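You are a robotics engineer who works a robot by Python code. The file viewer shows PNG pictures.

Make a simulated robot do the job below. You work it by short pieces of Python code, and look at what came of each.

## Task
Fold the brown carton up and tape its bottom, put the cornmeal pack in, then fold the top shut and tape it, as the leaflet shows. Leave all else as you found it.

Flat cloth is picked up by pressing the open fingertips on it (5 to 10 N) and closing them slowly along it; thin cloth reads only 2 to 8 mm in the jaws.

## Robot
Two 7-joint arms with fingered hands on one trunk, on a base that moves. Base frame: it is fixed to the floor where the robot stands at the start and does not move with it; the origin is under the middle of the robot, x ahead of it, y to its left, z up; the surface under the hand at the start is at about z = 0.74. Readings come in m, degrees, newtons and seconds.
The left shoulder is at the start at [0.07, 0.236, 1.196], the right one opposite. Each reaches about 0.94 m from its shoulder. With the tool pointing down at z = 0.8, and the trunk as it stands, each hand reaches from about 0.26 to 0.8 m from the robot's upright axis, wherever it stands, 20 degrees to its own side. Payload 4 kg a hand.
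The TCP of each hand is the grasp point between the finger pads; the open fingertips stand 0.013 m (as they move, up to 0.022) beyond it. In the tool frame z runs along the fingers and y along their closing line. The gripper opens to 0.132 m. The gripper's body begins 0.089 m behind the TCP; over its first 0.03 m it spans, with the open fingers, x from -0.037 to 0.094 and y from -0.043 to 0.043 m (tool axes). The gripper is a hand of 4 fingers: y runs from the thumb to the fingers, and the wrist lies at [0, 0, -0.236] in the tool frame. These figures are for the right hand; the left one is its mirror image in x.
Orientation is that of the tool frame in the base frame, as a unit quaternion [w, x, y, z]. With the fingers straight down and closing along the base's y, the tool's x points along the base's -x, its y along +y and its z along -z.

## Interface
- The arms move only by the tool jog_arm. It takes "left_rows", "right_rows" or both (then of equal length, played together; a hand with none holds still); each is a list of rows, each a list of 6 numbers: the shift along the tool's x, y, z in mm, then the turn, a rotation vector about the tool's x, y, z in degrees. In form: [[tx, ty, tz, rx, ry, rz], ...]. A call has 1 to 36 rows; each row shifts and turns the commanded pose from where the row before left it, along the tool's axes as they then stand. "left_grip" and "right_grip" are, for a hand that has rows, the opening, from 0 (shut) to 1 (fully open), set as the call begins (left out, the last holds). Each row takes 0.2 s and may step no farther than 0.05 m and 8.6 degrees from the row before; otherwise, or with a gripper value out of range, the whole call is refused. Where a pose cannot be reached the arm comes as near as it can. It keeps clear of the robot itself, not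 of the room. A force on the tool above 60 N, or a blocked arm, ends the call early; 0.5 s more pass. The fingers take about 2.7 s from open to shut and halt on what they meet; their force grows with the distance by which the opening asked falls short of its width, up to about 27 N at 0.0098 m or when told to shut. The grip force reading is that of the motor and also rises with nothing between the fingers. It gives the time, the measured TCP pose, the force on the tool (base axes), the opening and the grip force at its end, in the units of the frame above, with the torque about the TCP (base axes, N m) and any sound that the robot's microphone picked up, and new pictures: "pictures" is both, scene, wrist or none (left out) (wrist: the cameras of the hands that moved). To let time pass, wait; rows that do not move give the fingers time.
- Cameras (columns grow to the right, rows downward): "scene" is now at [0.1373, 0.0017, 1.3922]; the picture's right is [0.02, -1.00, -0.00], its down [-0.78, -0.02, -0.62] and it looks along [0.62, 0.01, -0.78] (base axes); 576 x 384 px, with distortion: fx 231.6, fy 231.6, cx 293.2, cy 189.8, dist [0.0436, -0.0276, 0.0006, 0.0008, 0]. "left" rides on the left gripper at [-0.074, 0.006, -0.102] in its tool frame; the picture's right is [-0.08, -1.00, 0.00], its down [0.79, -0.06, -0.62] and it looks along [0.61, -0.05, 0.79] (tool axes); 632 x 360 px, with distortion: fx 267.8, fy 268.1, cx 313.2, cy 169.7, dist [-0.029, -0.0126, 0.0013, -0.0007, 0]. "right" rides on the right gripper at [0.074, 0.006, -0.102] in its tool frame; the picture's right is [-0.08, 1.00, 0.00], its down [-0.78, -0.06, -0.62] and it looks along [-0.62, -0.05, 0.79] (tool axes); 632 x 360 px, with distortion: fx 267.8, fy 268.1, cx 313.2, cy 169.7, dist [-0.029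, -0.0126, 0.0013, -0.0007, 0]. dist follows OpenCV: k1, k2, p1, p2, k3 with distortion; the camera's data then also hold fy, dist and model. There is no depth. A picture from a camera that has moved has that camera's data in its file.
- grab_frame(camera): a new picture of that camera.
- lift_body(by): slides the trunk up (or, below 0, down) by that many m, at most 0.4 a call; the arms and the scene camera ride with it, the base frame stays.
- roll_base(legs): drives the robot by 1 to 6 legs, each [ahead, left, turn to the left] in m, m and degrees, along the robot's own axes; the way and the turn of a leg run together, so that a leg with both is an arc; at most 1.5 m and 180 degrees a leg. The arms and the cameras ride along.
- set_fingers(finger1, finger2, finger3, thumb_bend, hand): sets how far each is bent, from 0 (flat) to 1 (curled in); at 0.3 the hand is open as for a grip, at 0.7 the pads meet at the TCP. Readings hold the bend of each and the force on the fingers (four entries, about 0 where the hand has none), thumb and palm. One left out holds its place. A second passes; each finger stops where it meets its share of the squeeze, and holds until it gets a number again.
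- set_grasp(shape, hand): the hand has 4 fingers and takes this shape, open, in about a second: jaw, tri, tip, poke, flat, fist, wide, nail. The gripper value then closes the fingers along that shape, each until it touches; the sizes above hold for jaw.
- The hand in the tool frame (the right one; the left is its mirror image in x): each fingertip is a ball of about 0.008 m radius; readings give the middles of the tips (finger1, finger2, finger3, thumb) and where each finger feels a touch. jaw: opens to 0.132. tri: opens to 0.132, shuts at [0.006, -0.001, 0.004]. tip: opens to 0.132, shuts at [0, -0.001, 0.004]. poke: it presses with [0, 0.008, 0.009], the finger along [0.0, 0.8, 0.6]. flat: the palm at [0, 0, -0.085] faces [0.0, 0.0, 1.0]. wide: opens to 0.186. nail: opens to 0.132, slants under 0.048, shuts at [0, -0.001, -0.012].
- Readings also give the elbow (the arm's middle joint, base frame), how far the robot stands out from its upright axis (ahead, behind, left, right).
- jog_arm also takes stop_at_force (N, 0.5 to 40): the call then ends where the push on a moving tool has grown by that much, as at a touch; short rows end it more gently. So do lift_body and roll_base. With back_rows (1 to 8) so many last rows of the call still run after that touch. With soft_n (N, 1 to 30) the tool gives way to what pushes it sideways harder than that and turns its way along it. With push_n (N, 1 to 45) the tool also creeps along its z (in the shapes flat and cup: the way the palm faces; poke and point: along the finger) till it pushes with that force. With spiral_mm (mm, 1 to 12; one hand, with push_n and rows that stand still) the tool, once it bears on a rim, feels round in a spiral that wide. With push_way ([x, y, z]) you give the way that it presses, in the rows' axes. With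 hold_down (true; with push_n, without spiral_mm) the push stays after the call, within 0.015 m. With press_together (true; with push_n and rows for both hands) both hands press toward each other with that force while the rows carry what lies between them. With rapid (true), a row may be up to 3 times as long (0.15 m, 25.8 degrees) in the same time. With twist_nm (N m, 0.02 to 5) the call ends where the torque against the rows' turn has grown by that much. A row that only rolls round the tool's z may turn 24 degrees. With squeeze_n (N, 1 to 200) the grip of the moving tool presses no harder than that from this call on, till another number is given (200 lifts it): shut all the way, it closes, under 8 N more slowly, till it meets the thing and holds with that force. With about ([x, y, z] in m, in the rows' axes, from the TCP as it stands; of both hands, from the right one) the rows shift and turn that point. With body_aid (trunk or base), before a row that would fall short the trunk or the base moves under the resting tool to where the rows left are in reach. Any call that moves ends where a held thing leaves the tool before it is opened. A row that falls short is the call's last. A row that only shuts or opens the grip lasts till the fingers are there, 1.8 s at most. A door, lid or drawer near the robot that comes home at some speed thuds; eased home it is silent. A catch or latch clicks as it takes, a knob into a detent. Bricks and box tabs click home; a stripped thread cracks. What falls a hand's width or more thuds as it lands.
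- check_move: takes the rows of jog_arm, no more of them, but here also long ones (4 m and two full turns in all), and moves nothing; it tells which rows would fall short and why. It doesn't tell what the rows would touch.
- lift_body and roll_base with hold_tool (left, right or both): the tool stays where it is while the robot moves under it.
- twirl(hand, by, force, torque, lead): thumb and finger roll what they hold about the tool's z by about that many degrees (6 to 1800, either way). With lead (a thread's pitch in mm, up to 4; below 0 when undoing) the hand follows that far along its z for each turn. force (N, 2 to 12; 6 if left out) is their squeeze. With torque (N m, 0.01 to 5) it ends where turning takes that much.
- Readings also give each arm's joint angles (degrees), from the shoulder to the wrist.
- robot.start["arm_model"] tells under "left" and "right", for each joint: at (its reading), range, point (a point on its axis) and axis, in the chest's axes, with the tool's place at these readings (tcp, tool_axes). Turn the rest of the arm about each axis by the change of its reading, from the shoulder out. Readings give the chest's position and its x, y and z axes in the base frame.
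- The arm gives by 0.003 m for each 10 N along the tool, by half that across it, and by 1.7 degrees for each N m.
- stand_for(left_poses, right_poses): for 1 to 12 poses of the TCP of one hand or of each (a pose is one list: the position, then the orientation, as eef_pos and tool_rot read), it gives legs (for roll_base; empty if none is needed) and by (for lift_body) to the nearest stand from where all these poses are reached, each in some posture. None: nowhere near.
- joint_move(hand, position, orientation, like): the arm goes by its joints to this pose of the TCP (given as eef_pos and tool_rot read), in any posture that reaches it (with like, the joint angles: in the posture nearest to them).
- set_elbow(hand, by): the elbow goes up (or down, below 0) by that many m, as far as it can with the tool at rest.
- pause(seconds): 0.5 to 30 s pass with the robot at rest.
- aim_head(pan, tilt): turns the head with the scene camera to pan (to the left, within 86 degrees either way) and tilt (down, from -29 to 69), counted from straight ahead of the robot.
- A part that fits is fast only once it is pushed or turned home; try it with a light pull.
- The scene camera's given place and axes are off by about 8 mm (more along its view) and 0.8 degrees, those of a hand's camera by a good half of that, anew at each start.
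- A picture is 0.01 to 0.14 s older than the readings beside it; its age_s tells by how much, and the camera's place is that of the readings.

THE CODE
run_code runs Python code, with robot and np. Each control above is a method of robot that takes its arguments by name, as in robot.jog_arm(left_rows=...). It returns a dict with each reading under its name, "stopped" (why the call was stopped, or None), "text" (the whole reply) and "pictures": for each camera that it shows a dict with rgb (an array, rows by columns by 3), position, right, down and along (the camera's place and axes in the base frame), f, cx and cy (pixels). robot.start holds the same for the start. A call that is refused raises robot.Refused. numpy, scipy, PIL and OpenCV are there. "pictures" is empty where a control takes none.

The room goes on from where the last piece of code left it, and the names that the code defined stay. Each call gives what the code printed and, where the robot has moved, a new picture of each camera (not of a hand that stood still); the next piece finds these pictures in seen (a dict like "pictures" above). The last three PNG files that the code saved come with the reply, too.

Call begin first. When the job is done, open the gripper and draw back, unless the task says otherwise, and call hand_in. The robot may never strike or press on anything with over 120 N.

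Request:
begin()

```text
The code runs in /workdir/runs/start0.
time: 0.0
left_eef_pos: [0.4433, 0.1973, 0.8984]
left_tool_rot: [-0.001, -0.001, 1.0, 0.0]
left_ft_force: [-0.1, -0.9, 0.0]
left_torque: [-0.01, 0.0, 0.01]
left_grip_width: 0.1315
left_grip_force: 0.2
left_shape: jaw
left_bend: [0.3, 0.3, 0.3, 0.3]
left_finger forces: [0.1, 0.1, 0.1, 0.1, 0.1, 0.1]
left_fingertips: [[-0.0229, 0.0741, 0.0043], [-0.0005, 0.0748, 0.0053], [0.0232, 0.0738, 0.0052], [0.0002, -0.0759, 0.0044]]
left_joint angles: [101.1, 44.6, -100.4, 121.6, -83.7, 5.3, -103.4]
left_elbow: [0.3344, 0.4587, 1.2436]
right_eef_pos: [0.506, -0.236, 0.9838]
right_tool_rot: [-0.001, 0.0, 1.0, 0.0]
right_ft_force: [-0.1, -0.6, -0.4]
right_torque: [-0.05, 0.0, 0.03]
right_grip_width: 0.1322
right_grip_force: 0.1
right_shape: jaw
right_bend: [0.3, 0.3, 0.3, 0.3]
right_finger forces: [0.0, 0.0, 0.0, 0.0, 0.0, 0.0]
right_fingertips: [[0.0226, 0.074, 0.0051], [-0.0006, 0.0734, 0.0047], [-0.023, 0.0747, 0.0049], [-0.0005, -0.0753, 0.005]]
right_joint angles: [118.2, 43.5, -109.9, 108.2, -83.7, 19.0, 62.3]
right_elbow: [0.3156, -0.4536, 1.3169]
trunk travel left (down, up): [-0.675, 0.265]
robot x, y, heading: [-0.0027, 0.0005, -0.2]
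stands out: [0.559, 0.288, 0.529, 0.53]
chest position: [0.0044, -0.0002, 1.1968]
chest axes: [[1.0, 0.0, -0.0036], [0.0, 1.0, 0.0], [0.0036, 0.0, 1.0]]
head pan, tilt: [1.2, 51.3]
at 0 s; pictures: scene, right, left
```

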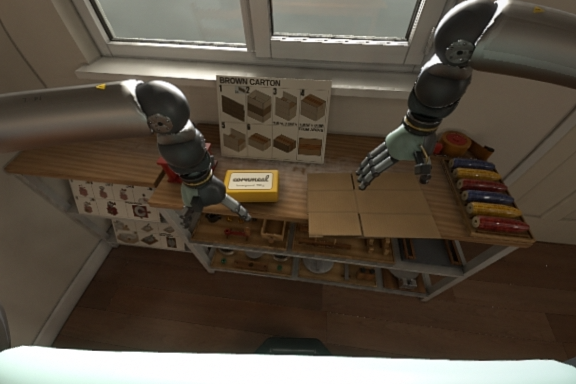

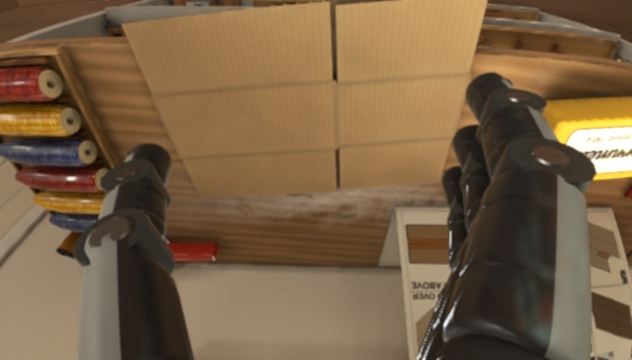

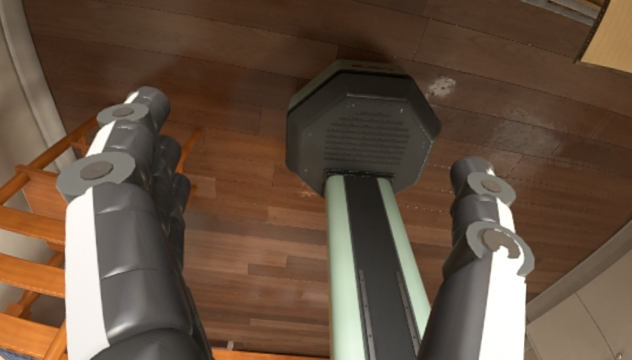

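```python
from PIL import Image
import numpy as np, cv2
print(robot.start.keys())
P=robot.start['pictures']
for k,v in P.items():
    print(k,{a:(b if a!='rgb' else b.shape) for a,b in v.items()})
def save(img,name,box=None,s=3):
    im=Image.fromarray(img)
    if box: im=im.crop(box)
    im=im.resize((int(im.width*s),int(im.height*s)),Image.LANCZOS); im.save(name)
save(P['scene']['rgb'],'a.png',(200,60,350,180),7)
save(P['scene']['rgb'],'b.png',None,2.5)
print(robot.start['arm_model'])
```

```text
dict_keys(['stopped', 'text', 'time', 'left_eef_pos', 'left_tool_rot', 'left_ft_force', 'left_torque', 'left_grip_width', 'left_grip_force', 'left_shape', 'left_bend', 'left_finger forces', 'left_fingertips', 'left_joint angles', 'left_elbow', 'right_eef_pos', 'right_tool_rot', 'right_ft_force', 'right_torque', 'right_grip_width', 'right_grip_force', 'right_shape', 'right_bend', 'right_finger forces', 'right_fingertips', 'right_joint angles', 'right_elbow', 'trunk travel left (down, up)', 'robot x, y, heading', 'stands out', 'chest position', 'chest axes', 'head pan, tilt', 'pictures', 'arm_model'])
scene {'position': array([0.1373, 0.0017, 1.3922]), 'right': array([ 2.150e-02, -9.998e-01, -1.000e-04]), 'down': array([-0.7824, -0.0168, -0.6226]), 'along': array([ 0.6225,  0.0135, -0.7825]), 'f': 231.6, 'cx': 293.2, 'cy': 189.8, 'fy': 231.6, 'dist': array([ 0.0436, -0.0276,  0.0006,  0.0008,  0.    ]), 'model': 'radial', 'age_s': 0.048, 'rgb': (384, 576, 3)}
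right {'position': array([ 0.4351, -0.2319,  1.0872]), 'right': array([ 0.0766,  0.9971, -0.0013]), 'down': array([ 0.7862, -0.0596,  0.6151]), 'along': array([ 0.6133, -0.0481, -0.7884]), 'f': 267.8, 'cx': 313.2, 'cy': 169.7, 'fy': 268.1, 'dist': array([-0.029 , -0.0126,  0.0013, -0.0007,  0.    ]), 'model': 'radial', 'age_s': 0.017, 'rgb': (360, 632, 3)}
left {'position': array([0.5183, 0.2028, 1.    ]), 'right': array([ 7.74e-02, -9.97e-01,  2.00e-04]), 'down': array([-0.7851, -0.0608,  0.6164]), 'along': array([-0.6145, -0.0479, -0.7875]), 'f': 267.8, 'cx': 313.2, 'cy': 169.7, 'fy': 268.1, 'dist': array([-0.029 , -0.0126,  0.0013, -0.0007,  0.    ]), 'model': 'radial', 'age_s': 0.031, 'rgb': (360, 632, 3)}
{'left': {'at': [101.14, 44.64, -100.36, 121.64, -83.72, 5.27, -103.4], 'range': [[-66.0, 170.0], [-23.0, 147.0], [-147.0, 147.0], [2.0, 144.0], [-84.0, 84.0], [-115.0, 115.0], [-172.0, 172.0]], 'point': [[0.0657, 0.1623, 0.0005], [0.0657, 0.2356, 0.0005], [0.1384, 0.3088, 0.0151], [0.3305, 0.4577, 0.0478], [0.4284, 0.1947, 0.0207], [0.4359, 0.1964, -0.0574], [0.4362, 0.1964, -0.1124]], 'axis': [[0.0, -1.0, 0.0], [-0.1967, 0.0, 0.9805], [-0.6977, -0.7026, -0.1399], [0.0696, 0.128, -0.9893], [-0.968, -0.231, -0.098], [-0.232, 0.9727, -0.0011], [-0.0062, -0.0003, 1.0]], 'slides': [False, False, False, False, False, False, False], 'tcp': [0.4374, 0.1965, -0.2937], 'tool_axes': [[-1.0, -0.0004, -0.0062], [-0.0004, 1.0, 0.0003], [0.0062, 0.0003, -1.0]]}, 'right': {'at': [118.22, 43.46, -109.94, 108.21, -83.74, 19.0, 62.28], 'range': [[-66.0, 170.0], [-23.0, 147.0], [-147.0, 147.0], [2.0, 144.0], [-84.0, 84.0], [-115.0, 115.0], [-172.0, 172.0]], 'point': [[0.0657, -0.1622, 0.0005], [0.0657, -0.2355, 0.0005], [0.1323, -0.3071, 0.0365], [0.3104, -0.4529, 0.1208], [0.4753,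 -0.2249, 0.103], [0.4983, -0.2369, 0.0289], [0.4987, -0.2369, -0.0261]], 'axis': [[0.0, -1.0, 0.0], [0.476, 0.0, -0.8795], [0.6384, -0.6878, 0.3455], [-0.2411, 0.2477, 0.9384], [0.8349, -0.4401, 0.3306], [0.4656, 0.885, 0.0023], [0.0058, -0.0005, -1.0]], 'slides': [False, False, False, False, False, False, False], 'tcp': [0.4997, -0.237, -0.2074], 'tool_axes': [[-1.0, 0.0005, -0.0058], [0.0005, 1.0, -0.0005], [0.0058, -0.0005, -1.0]]}}
at 0 s; pictures: a.png, b.png
```

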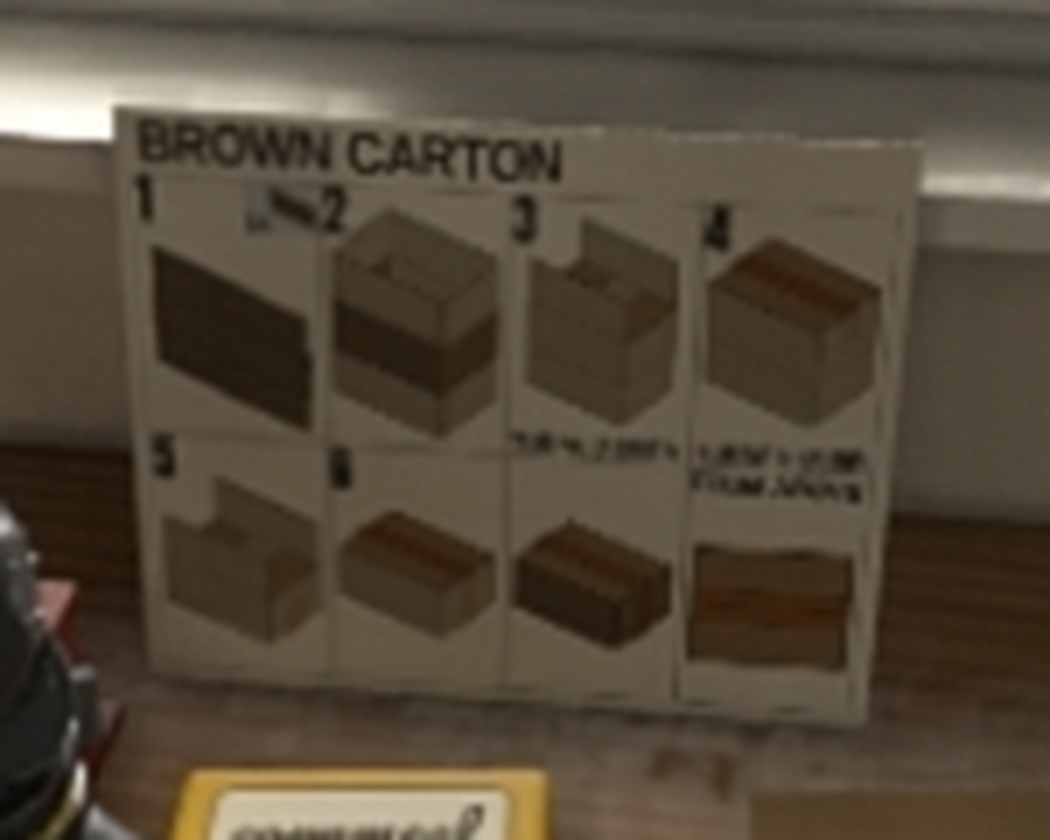

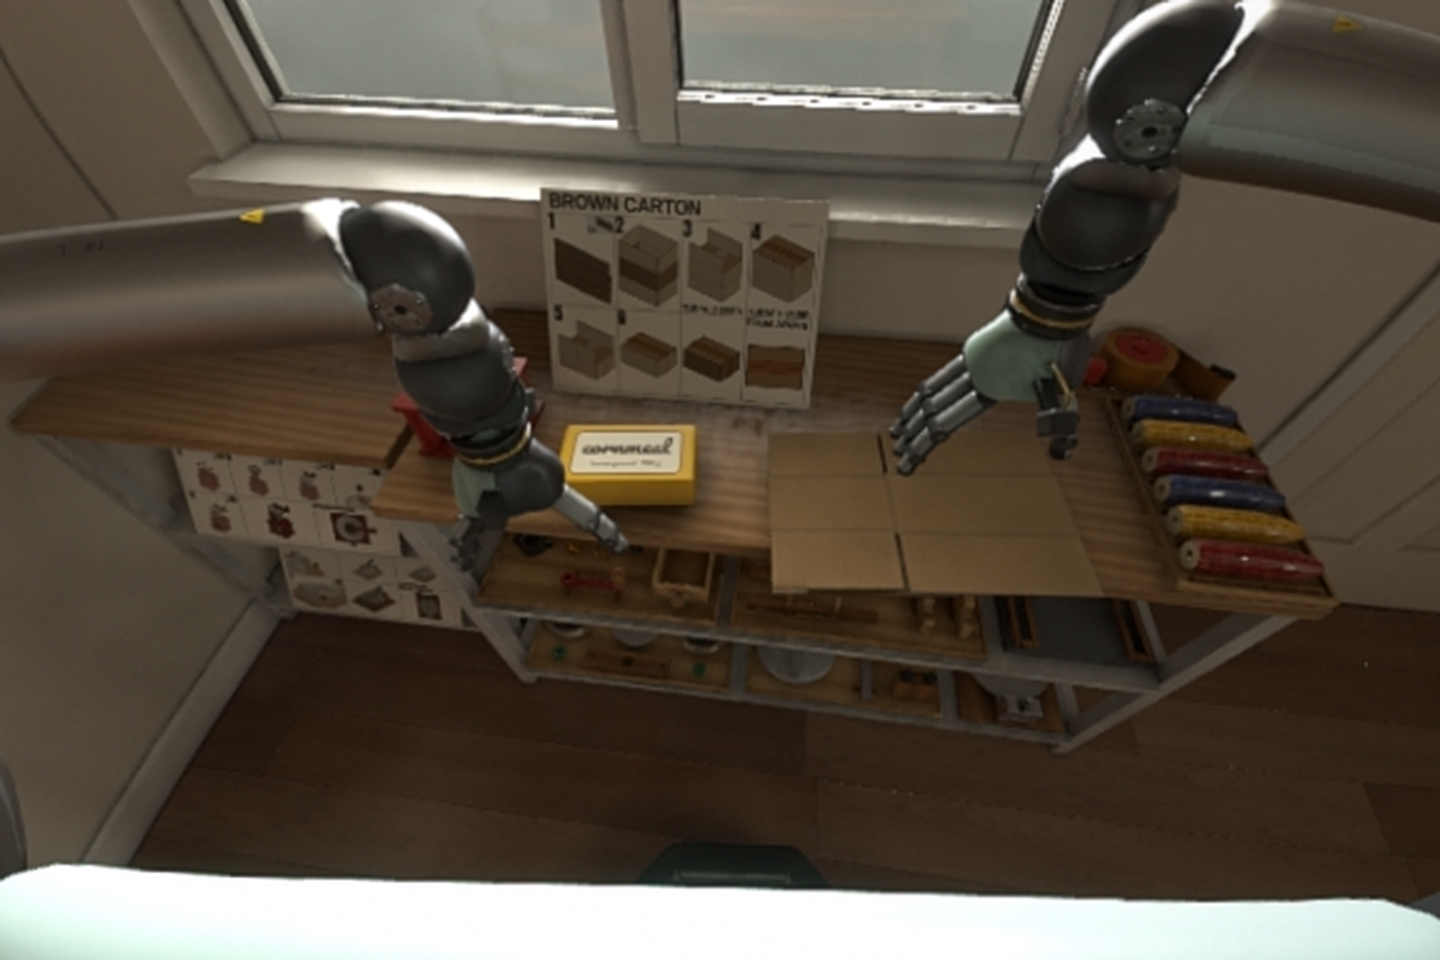

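```python
from scipy.spatial.transform import Rotation as Rot, Slerp
import time
np.set_printoptions(precision=4,suppress=True,linewidth=160)
def q2R(q): return Rot.from_quat([q[1],q[2],q[3],q[0]]).as_matrix()
def R2q(R):
    q=Rot.from_matrix(R).as_quat(); return [q[3],q[0],q[1],q[2]]
def ray(c,u,v):
    K=np.array([[c['f'],0,c['cx']],[0,c.get('fy',c['f']),c['cy']],[0,0,1]])
    p=cv2.undistortPoints(np.array([[[u,v]]],float),K,np.array(c['dist'],float))[0,0]
    d=p[0]*np.array(c['right'])+p[1]*np.array(c['down'])+np.array(c['along'])
    return np.array(c['position']),d/np.linalg.norm(d)
def onz(c,u,v,z):
    o,d=ray(c,u,v); return o+d*(z-o[2])/d[2]
def onplane(c,u,v,p0,n):
    o,d=ray(c,u,v); n=np.array(n,float); return o+d*((np.array(p0)-o)@n)/(d@n)
def proj(c,P):
    P=np.atleast_2d(np.array(P,float))-np.array(c['position'])
    X=np.stack([P@c['right'],P@c['down'],P@c['along']],1)
    K=np.array([[c['f'],0,c['cx']],[0,c.get('fy',c['f']),c['cy']],[0,0,1]])
    uv,_=cv2.projectPoints(X,np.zeros(3),np.zeros(3),K,np.array(c['dist'],float))
    return uv[:,0,:]
def tri(obs):
    A=np.zeros((3,3));b=np.zeros(3);rs=[]
    for c,u,v in obs:
        o,d=ray(c,u,v);M=np.eye(3)-np.outer(d,d);A+=M;b+=M@o;rs.append((o,M))
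    p=np.linalg.solve(A,b)
    return p,[round(float(np.linalg.norm(M@(p-o))),4) for o,M in rs]
S=robot.start['pictures']['scene']; Rr=robot.start['pictures']['right']
for n,(u,v) in dict(nl=(309.5,236),nr=(441,238),fl=(307,174),fm=(352,173),nm=(362,236),meal_a=(226,170),meal_b=(278,170),meal_c=(278,201),leaf_l=(221,157),leaf_r=(323,163),tape=(456,145),edge_l=(150,204),edge_r=(533,240)).items():
    print(n,onz(S,u,v,0.74))
for n,(u,v) in dict(nr=(122,24),nm=(333,2),fr=(197,197),fm=(338,189),c1=(335,81),c2=(338,148),c3=(152,94),c4=(180,159),c5=(470,74)).items():
    print(n,onz(Rr,u,v,0.74))
print(tri([(S,352,173),(Rr,338,189)]))
print(tri([(S,441,238),(Rr,122,24)]))
print(robot.start['text'][:300])
```

```text
nl [ 0.4743 -0.0415  0.74  ]
nr [ 0.4783 -0.4413  0.74  ]
fl [ 0.7341 -0.0379  0.74  ]
fm [ 0.7427 -0.209   0.74  ]
nm [ 0.4783 -0.2035  0.74  ]
meal_a [0.748  0.2737 0.74  ]
meal_b [0.7526 0.0737 0.74  ]
meal_c [0.6054 0.0645 0.74  ]
leaf_l [0.8192 0.3082 0.74  ]
leaf_r [ 0.7942 -0.102   0.74  ]
tape [ 0.9101 -0.6611  0.74  ]
edge_l [0.5844 0.4979 0.74  ]
edge_r [ 0.4781 -0.7164  0.74  ]
nr [ 0.4697 -0.4619  0.74  ]
nm [ 0.4701 -0.2128  0.74  ]
fr [ 0.7513 -0.4661  0.74  ]
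fm [ 0.7509 -0.2132  0.74  ]
c1 [ 0.5603 -0.2133  0.74  ]
c2 [ 0.6657 -0.2115  0.74  ]
c3 [ 0.5577 -0.4625  0.74  ]
c4 [ 0.6671 -0.4648  0.74  ]
c5 [ 0.5627 -0.0369  0.74  ]
(array([ 0.7564, -0.2129,  0.7296]), [0.003, 0.003])
(array([ 0.4669, -0.4342,  0.766 ]), [0.0087, 0.0087])
time: 0.0
left_eef_pos: [0.4433, 0.1973, 0.8984]
left_tool_rot: [-0.001, -0.001, 1.0, 0.0]
left_ft_force: [-0.1, -0.9, 0.0]
left_torque: [-0.01, 0.0, 0.01]
left_grip_width: 0.1315
left_grip_force: 0.2
left_shape: jaw
left_bend: [0.3, 0.3, 0.3, 0.3]
left_finger forces: [0.1, 0.1, 0.1, 0.1, 0.1, 0.1]
at 0 s; pictures: none, as the robot has not moved
```

```python
ST={'r':robot.start}
def upd(r):
    ST['r']=r; return r
def pose(h,r=None):
    r=r or ST['r']; return np.array(r[h+'_eef_pos'],float),q2R(r[h+'_tool_rot'])
def mkR(z,y):
    z=np.array(z,float);z/=np.linalg.norm(z);y=np.array(y,float);y=y-z*(y@z);y/=np.linalg.norm(y)
    return np.stack([np.cross(y,z),y,z],1)
def rot(ax,deg):
    ax={'x':[1,0,0],'y':[0,1,0],'z':[0,0,1]}.get(ax,ax) if isinstance(ax,str) else ax
    ax=np.array(ax,float);return Rot.from_rotvec(ax/np.linalg.norm(ax)*np.radians(deg)).as_matrix()
RD=mkR([0,0,-1],[0,1,0])
def ang(R0,R1): return np.degrees(np.linalg.norm(Rot.from_matrix(R0.T@R1).as_rotvec()))
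def interp(p0,R0,p1,R1,n):
    rv=Rot.from_matrix(R0.T@R1).as_rotvec()
    return [(p0+(p1-p0)*k/n,R0@Rot.from_rotvec(rv*k/n).as_matrix()) for k in range(1,n+1)]
def nsteps(p0,R0,p1,R1,step,dstep):
    return max(1,int(np.ceil(np.linalg.norm(p1-p0)/step-1e-9)),int(np.ceil(ang(R0,R1)/dstep-1e-9)))
def torows(p,R,poses):
    rows=[]
    for q,Q in poses:
        rows.append([float(v) for v in list(R.T@(q-p)*1000)+list(np.degrees(Rot.from_matrix(R.T@Q).as_rotvec()))]);p,R=q,Q
    return rows
def path(h,wps,step=0.03,dstep=6,start=None):
    p,R=start or pose(h);out=[]
    for w in wps:
        q,Q=w; q=p if q is None else np.array(q,float); Q=R if Q is None else Q
        out+=interp(p,R,q,Q,nsteps(p,R,q,Q,step,dstep));p,R=q,Q
    return out
def show(r=None,hs=('left','right')):
    r=r or ST['r']
    if r.get('stopped'): print('STOPPED:',r['stopped'])
    for h in hs:
        p,R=pose(h,r)
        print(h[0].upper(),p,'z',R[:,2].round(2),'y',R[:,1].round(2),'F',r[h+'_ft_force'],'w',r[h+'_grip_width'],'gf',r[h+'_grip_force'],'ff',r[h+'_finger forces'])
    for k in r:
        if 'sound' in k or 'heard' in k: print(k,r[k])
def go(h,wps,step=0.03,dstep=6,grip=None,quiet=False,**kw):
    ps=path(h,wps,step,dstep); p,R=pose(h); rows=torows(p,R,ps)
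    for i in range(0,len(rows),36):
        a={h+'_rows':rows[i:i+36]}
        if grip is not None: a[h+'_grip']=grip
        r=upd(robot.jog_arm(**a,**kw))
        if r['stopped']: break
    if not quiet: show(r,(h,))
    return r
def chk(h,wps,start=None):
    p,R=pose(h);ps=[]
    pp,RR=p,R
    for q,Q in wps:
        q=pp if q is None else np.array(q,float);Q=RR if Q is None else Q
        ps.append((q,Q));pp,RR=q,Q
    r=robot.check_move(**{h+'_rows':torows(p,R,ps)});print(r['text']);return r
def grab(c):
    r=robot.grab_frame(camera=c); return r['pictures'][c]
R1=rot('y',-45)@RD
print(R1)
chk('right',[([0.55,-0.1,1.02],RD),([0.62,0.06,1.0],R1)])
chk('left',[([0.40,0.40,1.0],RD)])
```

```text
[[-0.7071  0.      0.7071]
 [ 0.      1.      0.    ]
 [-0.7071  0.     -0.7071]]
every row is in reach
right fingertips at the last pose, as now bent (base frame): [[0.607, 0.133, 0.981], [0.623, 0.133, 0.998], [0.64, 0.133, 1.014], [0.622, -0.016, 0.998]]
every row is in reach
left fingertips at the last pose, as now bent (base frame): [[0.423, 0.473, 0.996], [0.4, 0.473, 0.996], [0.377, 0.473, 0.996], [0.399, 0.323, 0.997]]
at 0 s; pictures: scene
```

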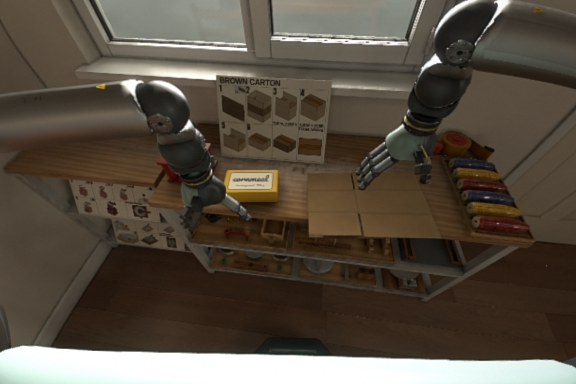

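```python
go('left',[([0.40,0.30,1.0],RD),([0.36,0.45,1.0],RD)])
R1=rot('y',-30)@RD
go('right',[([0.55,-0.1,1.0],RD),([0.69,0.09,0.92],R1)])
robot.set_grasp(shape='wide',hand='right')
c=grab('right'); L1=c
save(np.ascontiguousarray(c['rgb'][::-1,::-1]),'a.png',None,2.5)
```

```text
L [0.3804 0.3767 0.9997] z [-0. -0. -1.] y [-0.  1.  0.] F [0.3, 0.5, -0.4] w 0.1315 gf 0.1 ff [0.0, 0.0, 0.0, 0.0, 0.0, 0.0]
R [0.6905 0.0883 0.9197] z [ 0.5  -0.   -0.87] y [0. 1. 0.] F [-0.1, -0.5, -0.4] w 0.1322 gf 0.0 ff [0.1, 0.0, 0.0, 0.0, 0.0, 0.1]
at 7 s; pictures: scene, right, left, a.png
```

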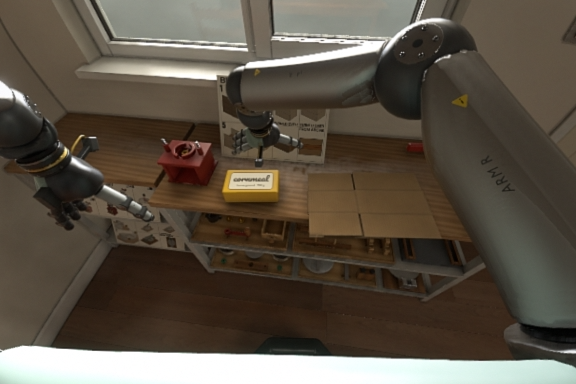

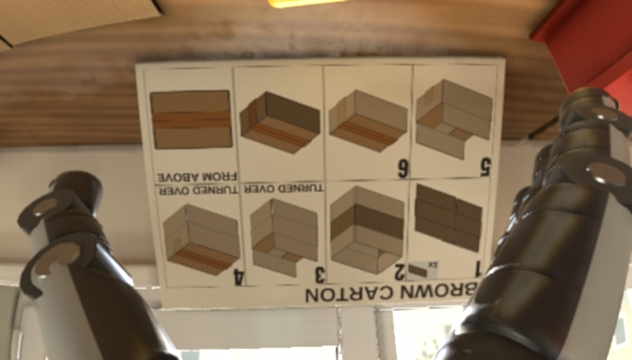

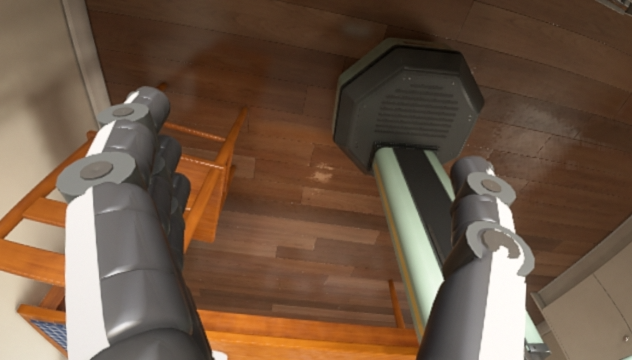

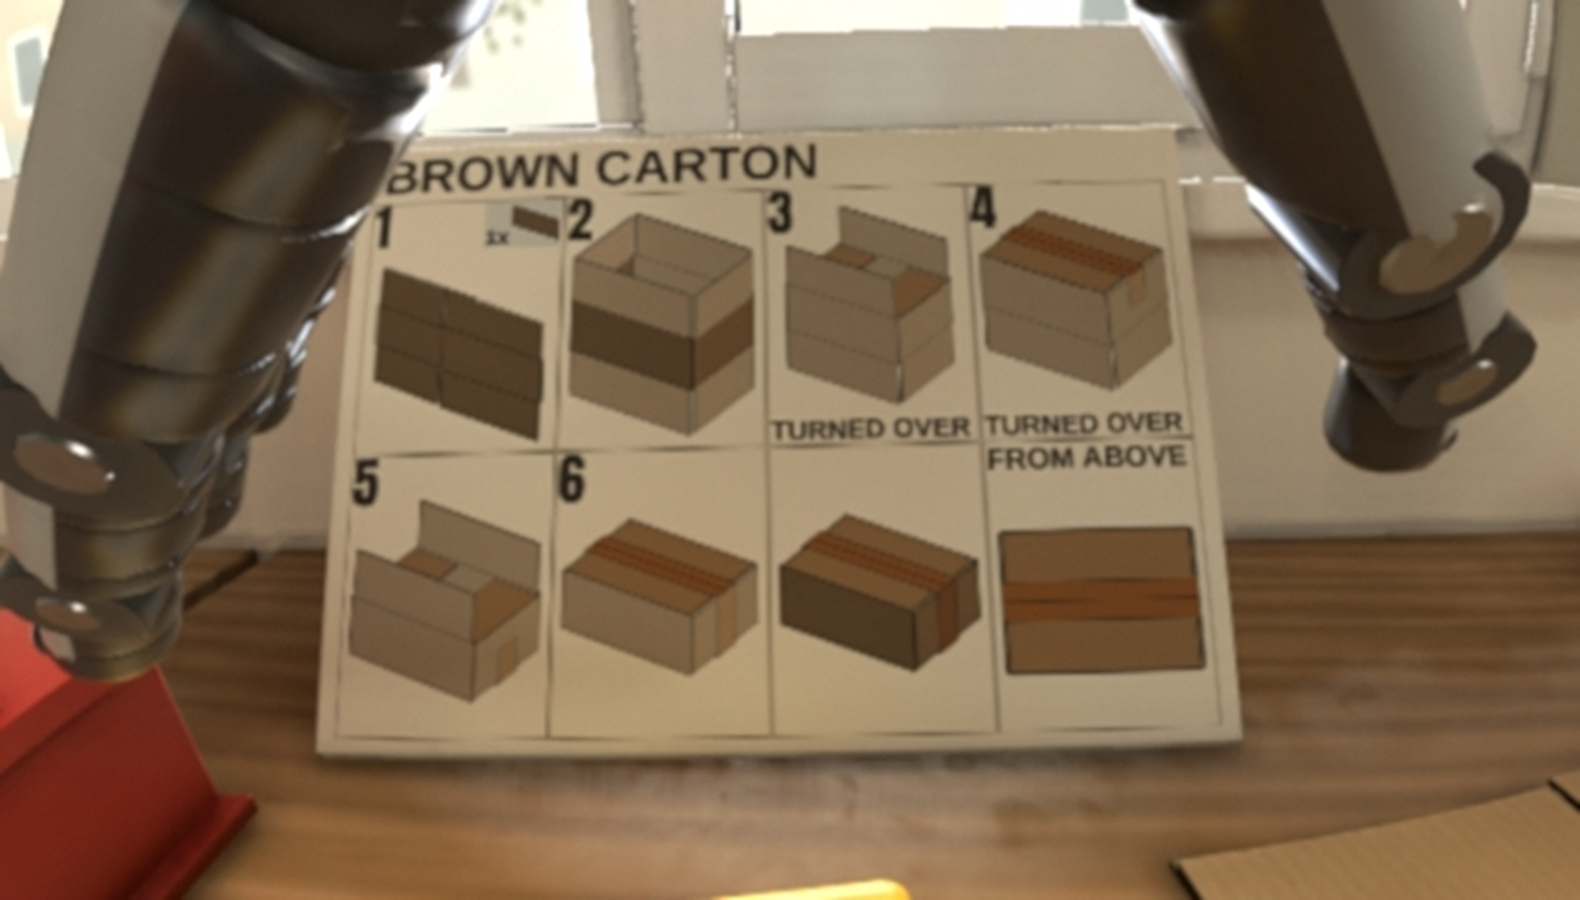

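```python
save(np.ascontiguousarray(c['rgb'][::-1,::-1]),'b.png',(220,70,500,300),5)
print(ST['r']['text'])
R1=rot('y',-10)@RD
chk('right',[([0.6,-0.1,1.0],RD),([0.72,-0.58,0.98],R1)])
go('right',[([0.6,-0.1,1.0],RD),([0.72,-0.58,0.98],R1)])
c=grab('right'); T1=c
save(np.ascontiguousarray(c['rgb'][::-1,::-1]),'a.png',None,2.5)
```

```text
time: 6.0
left_eef_pos: [0.381, 0.3768, 0.9994]
left_tool_rot: [-0.001, -0.001, 1.0, 0.0]
left_ft_force: [-0.4, 0.8, 0.1]
left_torque: [0.04, 0.01, 0.01]
left_grip_width: 0.1315
left_grip_force: 0.1
left_shape: jaw
left_bend: [0.3, 0.3, 0.3, 0.3]
left_finger forces: [0.1, 0.0, 0.0, 0.1, 0.0, 0.0]
left_fingertips: [[-0.0229, 0.0741, 0.0043], [-0.0005, 0.0748, 0.0053], [0.0232, 0.0738, 0.0052], [0.0002, -0.0759, 0.0044]]
left_joint angles: [158.4, 67.5, -146.0, 129.9, -84.2, 22.5, -128.3]
left_elbow: [0.1483, 0.5488, 1.3255]
right_eef_pos: [0.6905, 0.0883, 0.9197]
right_tool_rot: [0.257, 0.001, 0.966, 0.0]
right_ft_force: [-0.1, -0.5, -0.4]
right_torque: [-0.01, 0.0, 0.0]
right_grip_width: 0.1322
right_grip_force: 0.0
right_shape: jaw
right_bend: [0.3, 0.3, 0.3, 0.3]
right_finger forces: [0.1, 0.0, 0.0, 0.0, 0.0, 0.1]
right_fingertips: [[0.0226, 0.074, 0.0051], [-0.0006, 0.0734, 0.0047], [-0.023, 0.0747, 0.0049], [-0.0005, -0.0753, 0.005]]
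right_joint angles: [108.2, -10.9, -121.8, 66.0, -58.5, 0.8, 80.6]
right_elbow: [0.3942, -0.1431, 1.2823]
right joints allow a turn about the tool's z of: [120.0, -90.0]
trunk travel left (down, up): [-0.675, 0.265]
robot x, y, heading: [-0.0027, 0.0005, -0.2]
stands out: [0.725, 0.288, 0.634, 0.301]
chest position: [0.0037, 0.002, 1.196]
chest axes: [[1.0, 0.0, -0.0032], [0.0, 1.0, -0.0017], [0.0032, 0.0017, 1.0]]
head pan, tilt: [1.2, 51.3]
right hand would fall short: row 2 (row 2: joint 3 at its end (1 is at the shoulder); short by 0.072 m and 1.0 degrees; another posture of the arm reaches the last pose; with body_aid the robot looks for a place from which the rows are in reach)
right fingertips at the last pose, as now bent (base frame): [[0.695, -0.479, 0.99], [0.717, -0.479, 0.994], [0.74, -0.479, 0.998], [0.717, -0.681, 0.997]]
R [ 0.7016 -0.5221  0.9831] z [ 0.16  0.   -0.99] y [0. 1. 0.] F [-0.8, -0.4, -0.3] w 0.1859 gf 0.0 ff [0.1, 0.1, 0.1, 0.0, 0.1, 0.0]
at 13 s; pictures: scene, right, b.png, a.png
```

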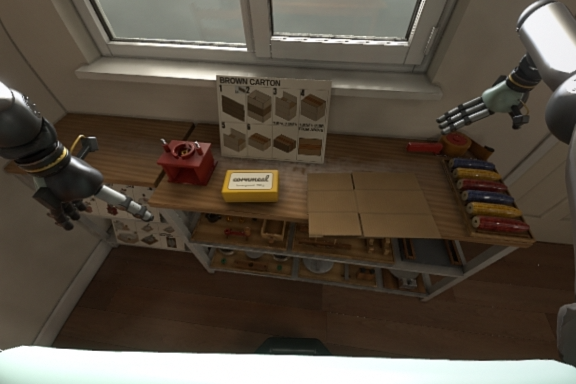

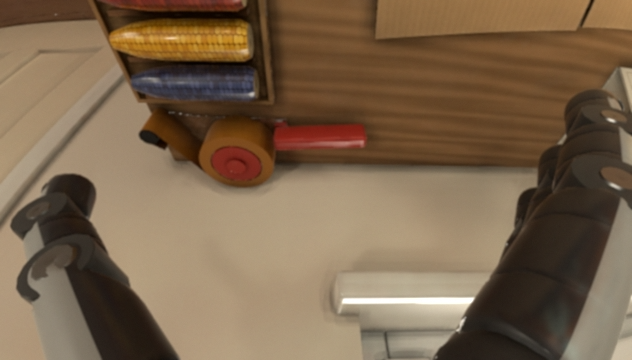

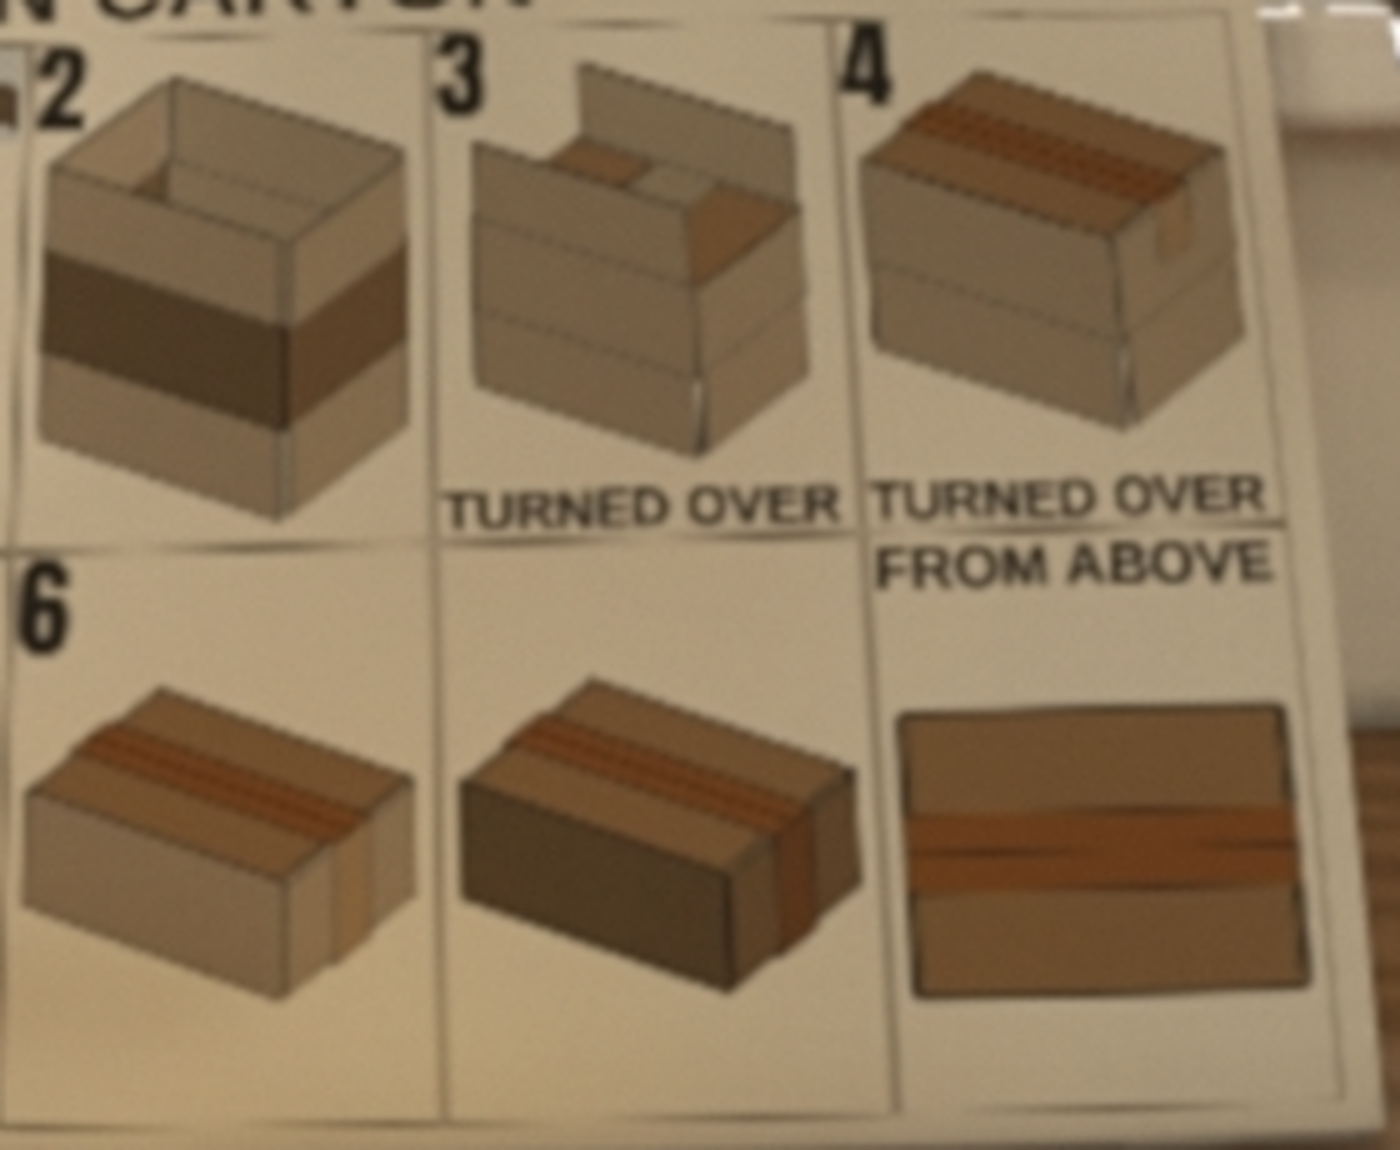

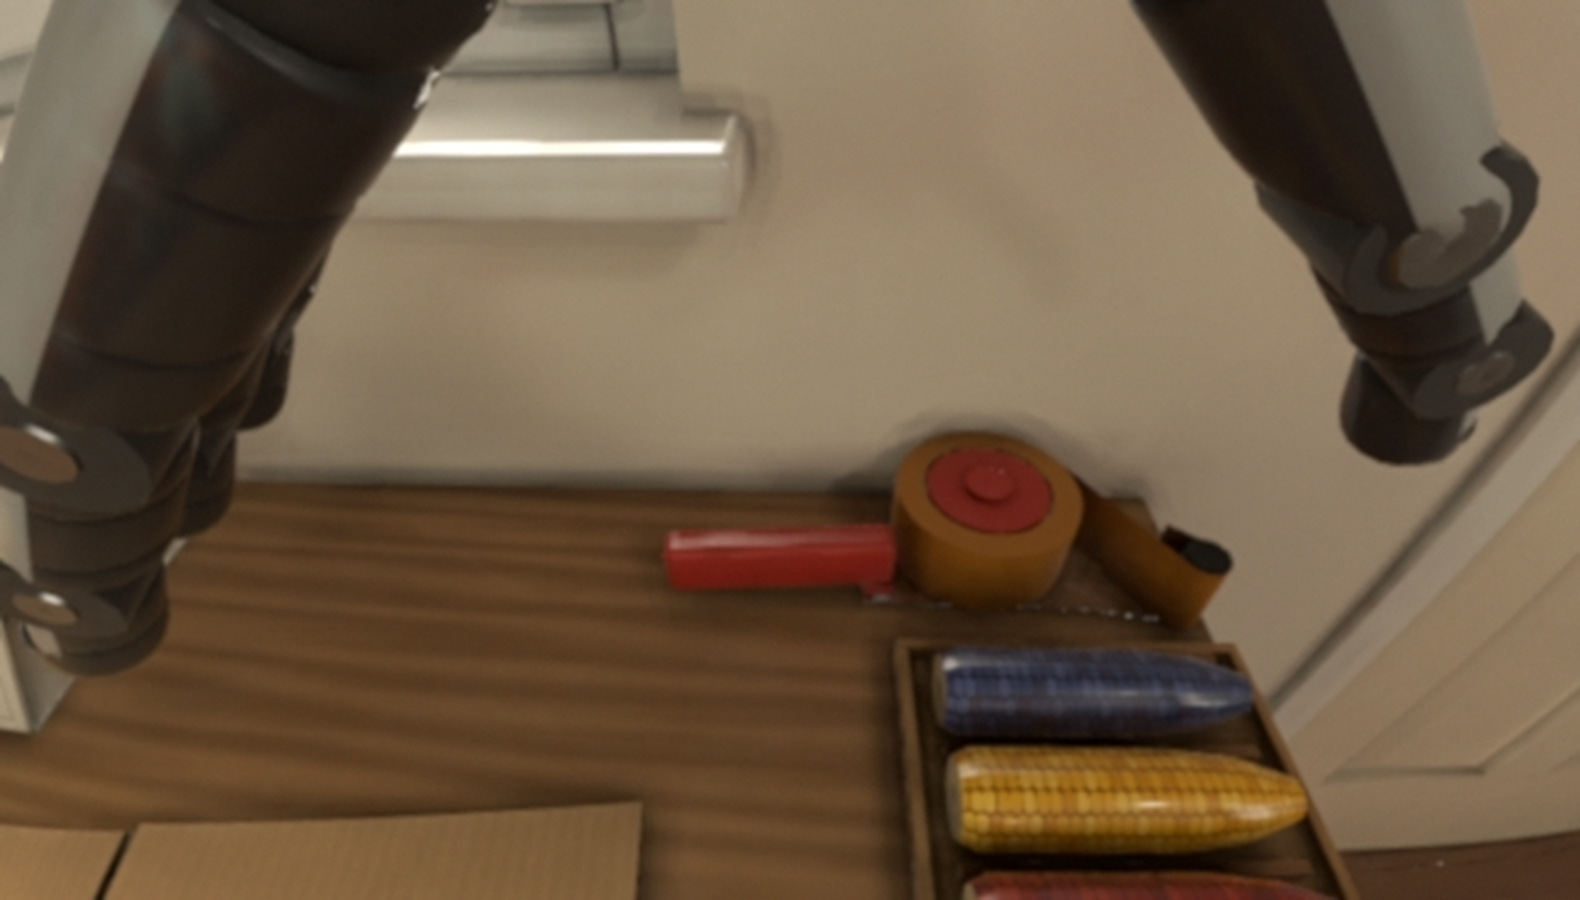

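```python
go('right',[([0.55,-0.30,1.0],RD)])
ims=[]
for pan,tilt in [(-80,50),(-40,40),(80,50),(40,40)]:
    r=robot.aim_head(pan=pan,tilt=tilt); ims.append(r['pictures']['scene']['rgb'])
r=upd(robot.aim_head(pan=0,tilt=51))
save(np.vstack([np.hstack(ims[:2]),np.hstack(ims[2:])]),'a.png',None,1.4)
for n,(u,v) in dict(h0=(366,128),h1=(277,127),rollc=(236,165),roller=(148,137),back1=(500,165),back2=(175,160),tray=(273,104),cart=(375,38)).items():
    print(n,onz(T1,u,v,0.74),onz(T1,u,v,0.77),onz(T1,u,v,0.80))
```

```text
R [ 0.5488 -0.2952  0.9997] z [ 0.01 -0.   -1.  ] y [0. 1. 0.] F [-0.3, 0.3, 0.5] w 0.1859 gf 0.2 ff [0.0, 0.1, 0.0, 0.0, 0.1, 0.0]
h0 [ 0.8816 -0.4493  0.74  ] [ 0.8573 -0.4554  0.77  ] [ 0.833  -0.4615  0.8   ]
h1 [ 0.8682 -0.5878  0.74  ] [ 0.8451 -0.5814  0.77  ] [ 0.822  -0.5749  0.8   ]
rollc [ 0.9462 -0.6752  0.74  ] [ 0.916  -0.6609  0.77  ] [ 0.8859 -0.6465  0.8   ]
roller [ 0.8697 -0.7987  0.74  ] [ 0.8465 -0.7732  0.77  ] [ 0.8232 -0.7477  0.8   ]
back1 [ 0.987  -0.1946  0.74  ] [ 0.9532 -0.2237  0.77  ] [ 0.9194 -0.2528  0.8   ]
back2 [ 0.9243 -0.7783  0.74  ] [ 0.8962 -0.7547  0.77  ] [ 0.868 -0.731  0.8  ]
tray [ 0.8265 -0.5864  0.74  ] [ 0.8072 -0.5801  0.77  ] [ 0.7878 -0.5738  0.8   ]
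cart [ 0.7444 -0.4476  0.74  ] [ 0.7325 -0.4539  0.77  ] [ 0.7206 -0.4601  0.8   ]
at 25 s; pictures: scene, right, a.png
```

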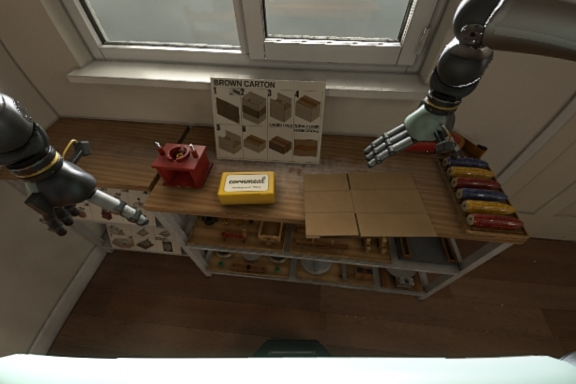

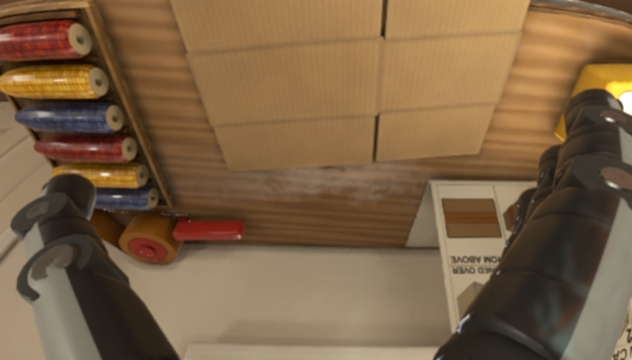

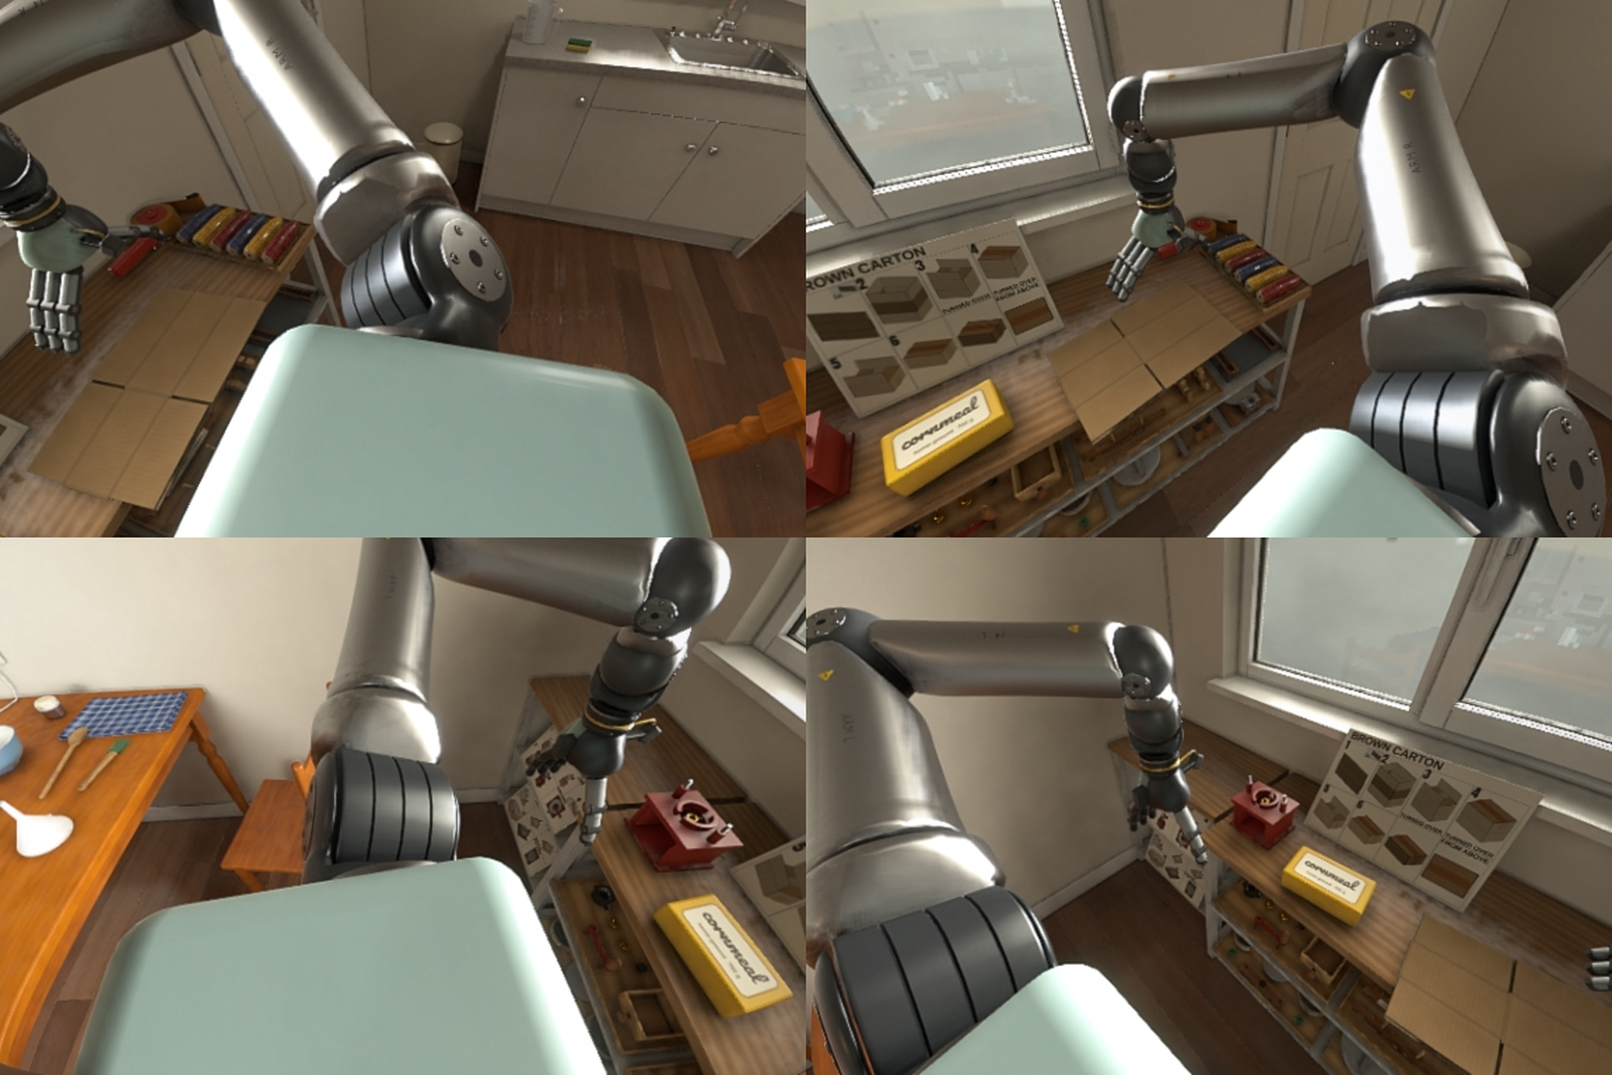

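```python
from scipy.optimize import least_squares
AM=robot.start['arm_model']
def chest(r=None):
    r=r or ST['r']; return np.array(r['chest position']),np.array(r['chest axes']).T
def fk_c(h,q,pts=False):
    m=AM[h];R=np.eye(3);t=np.zeros(3);P=[]
    for i in range(7):
        a=np.array(m['axis'][i]);p=np.array(m['point'][i]);P.append(R@p+t)
        th=np.radians(q[i]-m['at'][i]);K=np.array([[0,-a[2],a[1]],[a[2],0,-a[0]],[-a[1],a[0],0]])/np.linalg.norm(a)
        Ri=np.eye(3)+np.sin(th)*K+(1-np.cos(th))*K@K
        t=R@(p-Ri@p)+t;R=R@Ri
    out=(R@np.array(m['tcp'])+t,R@np.array(m['tool_axes']).T)
    return out+(P,) if pts else out
def fk(h,q,ch=None):
    cp,cR=ch or chest();p,R,P=fk_c(h,q,True);return cp+cR@p,cR@R,[cp+cR@x for x in P]
def ik(h,p,R,q0=None,ch=None,margin=3,w=2e-4):
    cp,cR=ch or chest();pc=cR.T@(np.array(p)-cp);Rc=cR.T@R
    rg=np.array(AM[h]['range']);lo=rg[:,0]+margin;hi=rg[:,1]-margin
    q0=np.clip(np.array(ST['r'][h+'_joint angles'] if q0 is None else q0,float),lo+.01,hi-.01)
    def f(q):
        a,B=fk_c(h,q);return np.r_[(a-pc)*10,Rot.from_matrix(Rc.T@B).as_rotvec()*2,(q-q0)*w]
    s=least_squares(f,q0,bounds=(lo,hi),max_nfev=60)
    a,B=fk_c(h,s.x);return s.x,np.linalg.norm(a-pc),ang(B,Rc)
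def iks(h,p,R,n=12,ch=None):
    rg=np.array(AM[h]['range']);out=[];rs=np.random.RandomState(0)
    for k in range(n):
        q,e,a=ik(h,p,R,rs.uniform(rg[:,0],rg[:,1])*0.7+0.3*rg.mean(1),ch,w=1e-5)
        if e<0.003 and a<1:
            mg=np.min(np.minimum(q-rg[:,0],rg[:,1]-q));out.append((mg,q))
    out.sort(key=lambda x:-x[0])
    for mg,q in out[:6]: print('  m%.0f'%mg,q.round(0),'elbow',fk(h,q,ch)[2][3].round(2))
    return out
for h in('left','right'):
    print(fk(h,ST['r'][h+'_joint angles'])[:2],pose(h))
r=upd(robot.roll_base(legs=[[0,-0.3,-5]]));print(r['text'])
```

```text
(array([0.3769, 0.3763, 1.0018]), array([[-1.    , -0.0008,  0.0008],
       [-0.0008,  1.    , -0.0011],
       [-0.0008, -0.0011, -1.    ]])) (array([0.3805, 0.3774, 0.9995]), array([[-1.   , -0.002, -0.002],
       [-0.002,  1.   , -0.   ],
       [ 0.002,  0.   , -1.   ]]))
(array([ 0.5448, -0.2956,  1.0021]), array([[-1.    ,  0.0015,  0.0089],
       [ 0.0015,  1.    , -0.0007],
       [-0.0089, -0.0007, -1.    ]])) (array([ 0.5487, -0.2952,  0.9996]), array([[-1.   ,  0.002,  0.006],
       [ 0.002,  1.   , -0.   ],
       [-0.006,  0.   , -1.   ]]))
time: 27.1
left_eef_pos: [0.3976, 0.0488, 0.9988]
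left_tool_rot: [0.0, 0.04, 0.999, 0.001]
left_ft_force: [0.9, 0.5, -1.5]
left_torque: [0.02, 0.01, 0.0]
left_grip_width: 0.1315
left_grip_force: 0.0
left_shape: jaw
left_bend: [0.3, 0.3, 0.3, 0.3]
left_finger forces: [0.1, 0.1, 0.1, 0.1, 0.0, 0.1]
left_fingertips: [[-0.0229, 0.0741, 0.0043], [-0.0005, 0.0748, 0.0053], [0.0232, 0.0738, 0.0052], [0.0002, -0.0759, 0.0044]]
left_joint angles: [158.5, 67.6, -146.1, 129.6, -84.4, 22.6, -128.7]
left_elbow: [0.18, 0.2433, 1.3229]
right_eef_pos: [0.5116, -0.6342, 0.9982]
right_tool_rot: [0.002, 0.041, 0.999, 0.0]
right_ft_force: [0.8, -0.3, -0.3]
right_torque: [-0.01, 0.05, 0.02]
right_grip_width: 0.1859
right_grip_force: 0.0
right_shape: wide
right_bend: [0.02, 0.02, 0.02, 0.0]
right_finger forces: [0.0, 0.0, 0.1, 0.0, 0.0, 0.1]
right_fingertips: [[0.0233, 0.1022, -0.0126], [0.0002, 0.1025, -0.0132], [-0.0226, 0.1018, -0.0127], [-0.0002, -0.1027, -0.0175]]
right_joint angles: [128.2, 41.6, -126.9, 97.8, -76.5, 25.7, 50.3]
right_elbow: [0.2484, -0.7662, 1.35]
trunk travel left (down, up): [-0.674, 0.266]
robot x, y, heading: [-0.0145, -0.2926, -4.9]
stands out: [0.602, 0.288, 0.631, 0.532]
chest position: [-0.0073, -0.2964, 1.1949]
chest axes: [[0.9968, -0.0803, -0.0031], [0.0803, 0.9968, 0.0004], [0.003, -0.0007, 1.0]]
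head pan, tilt: [-0.1, 51.0]
at 27 s; pictures: scene, right, left
```

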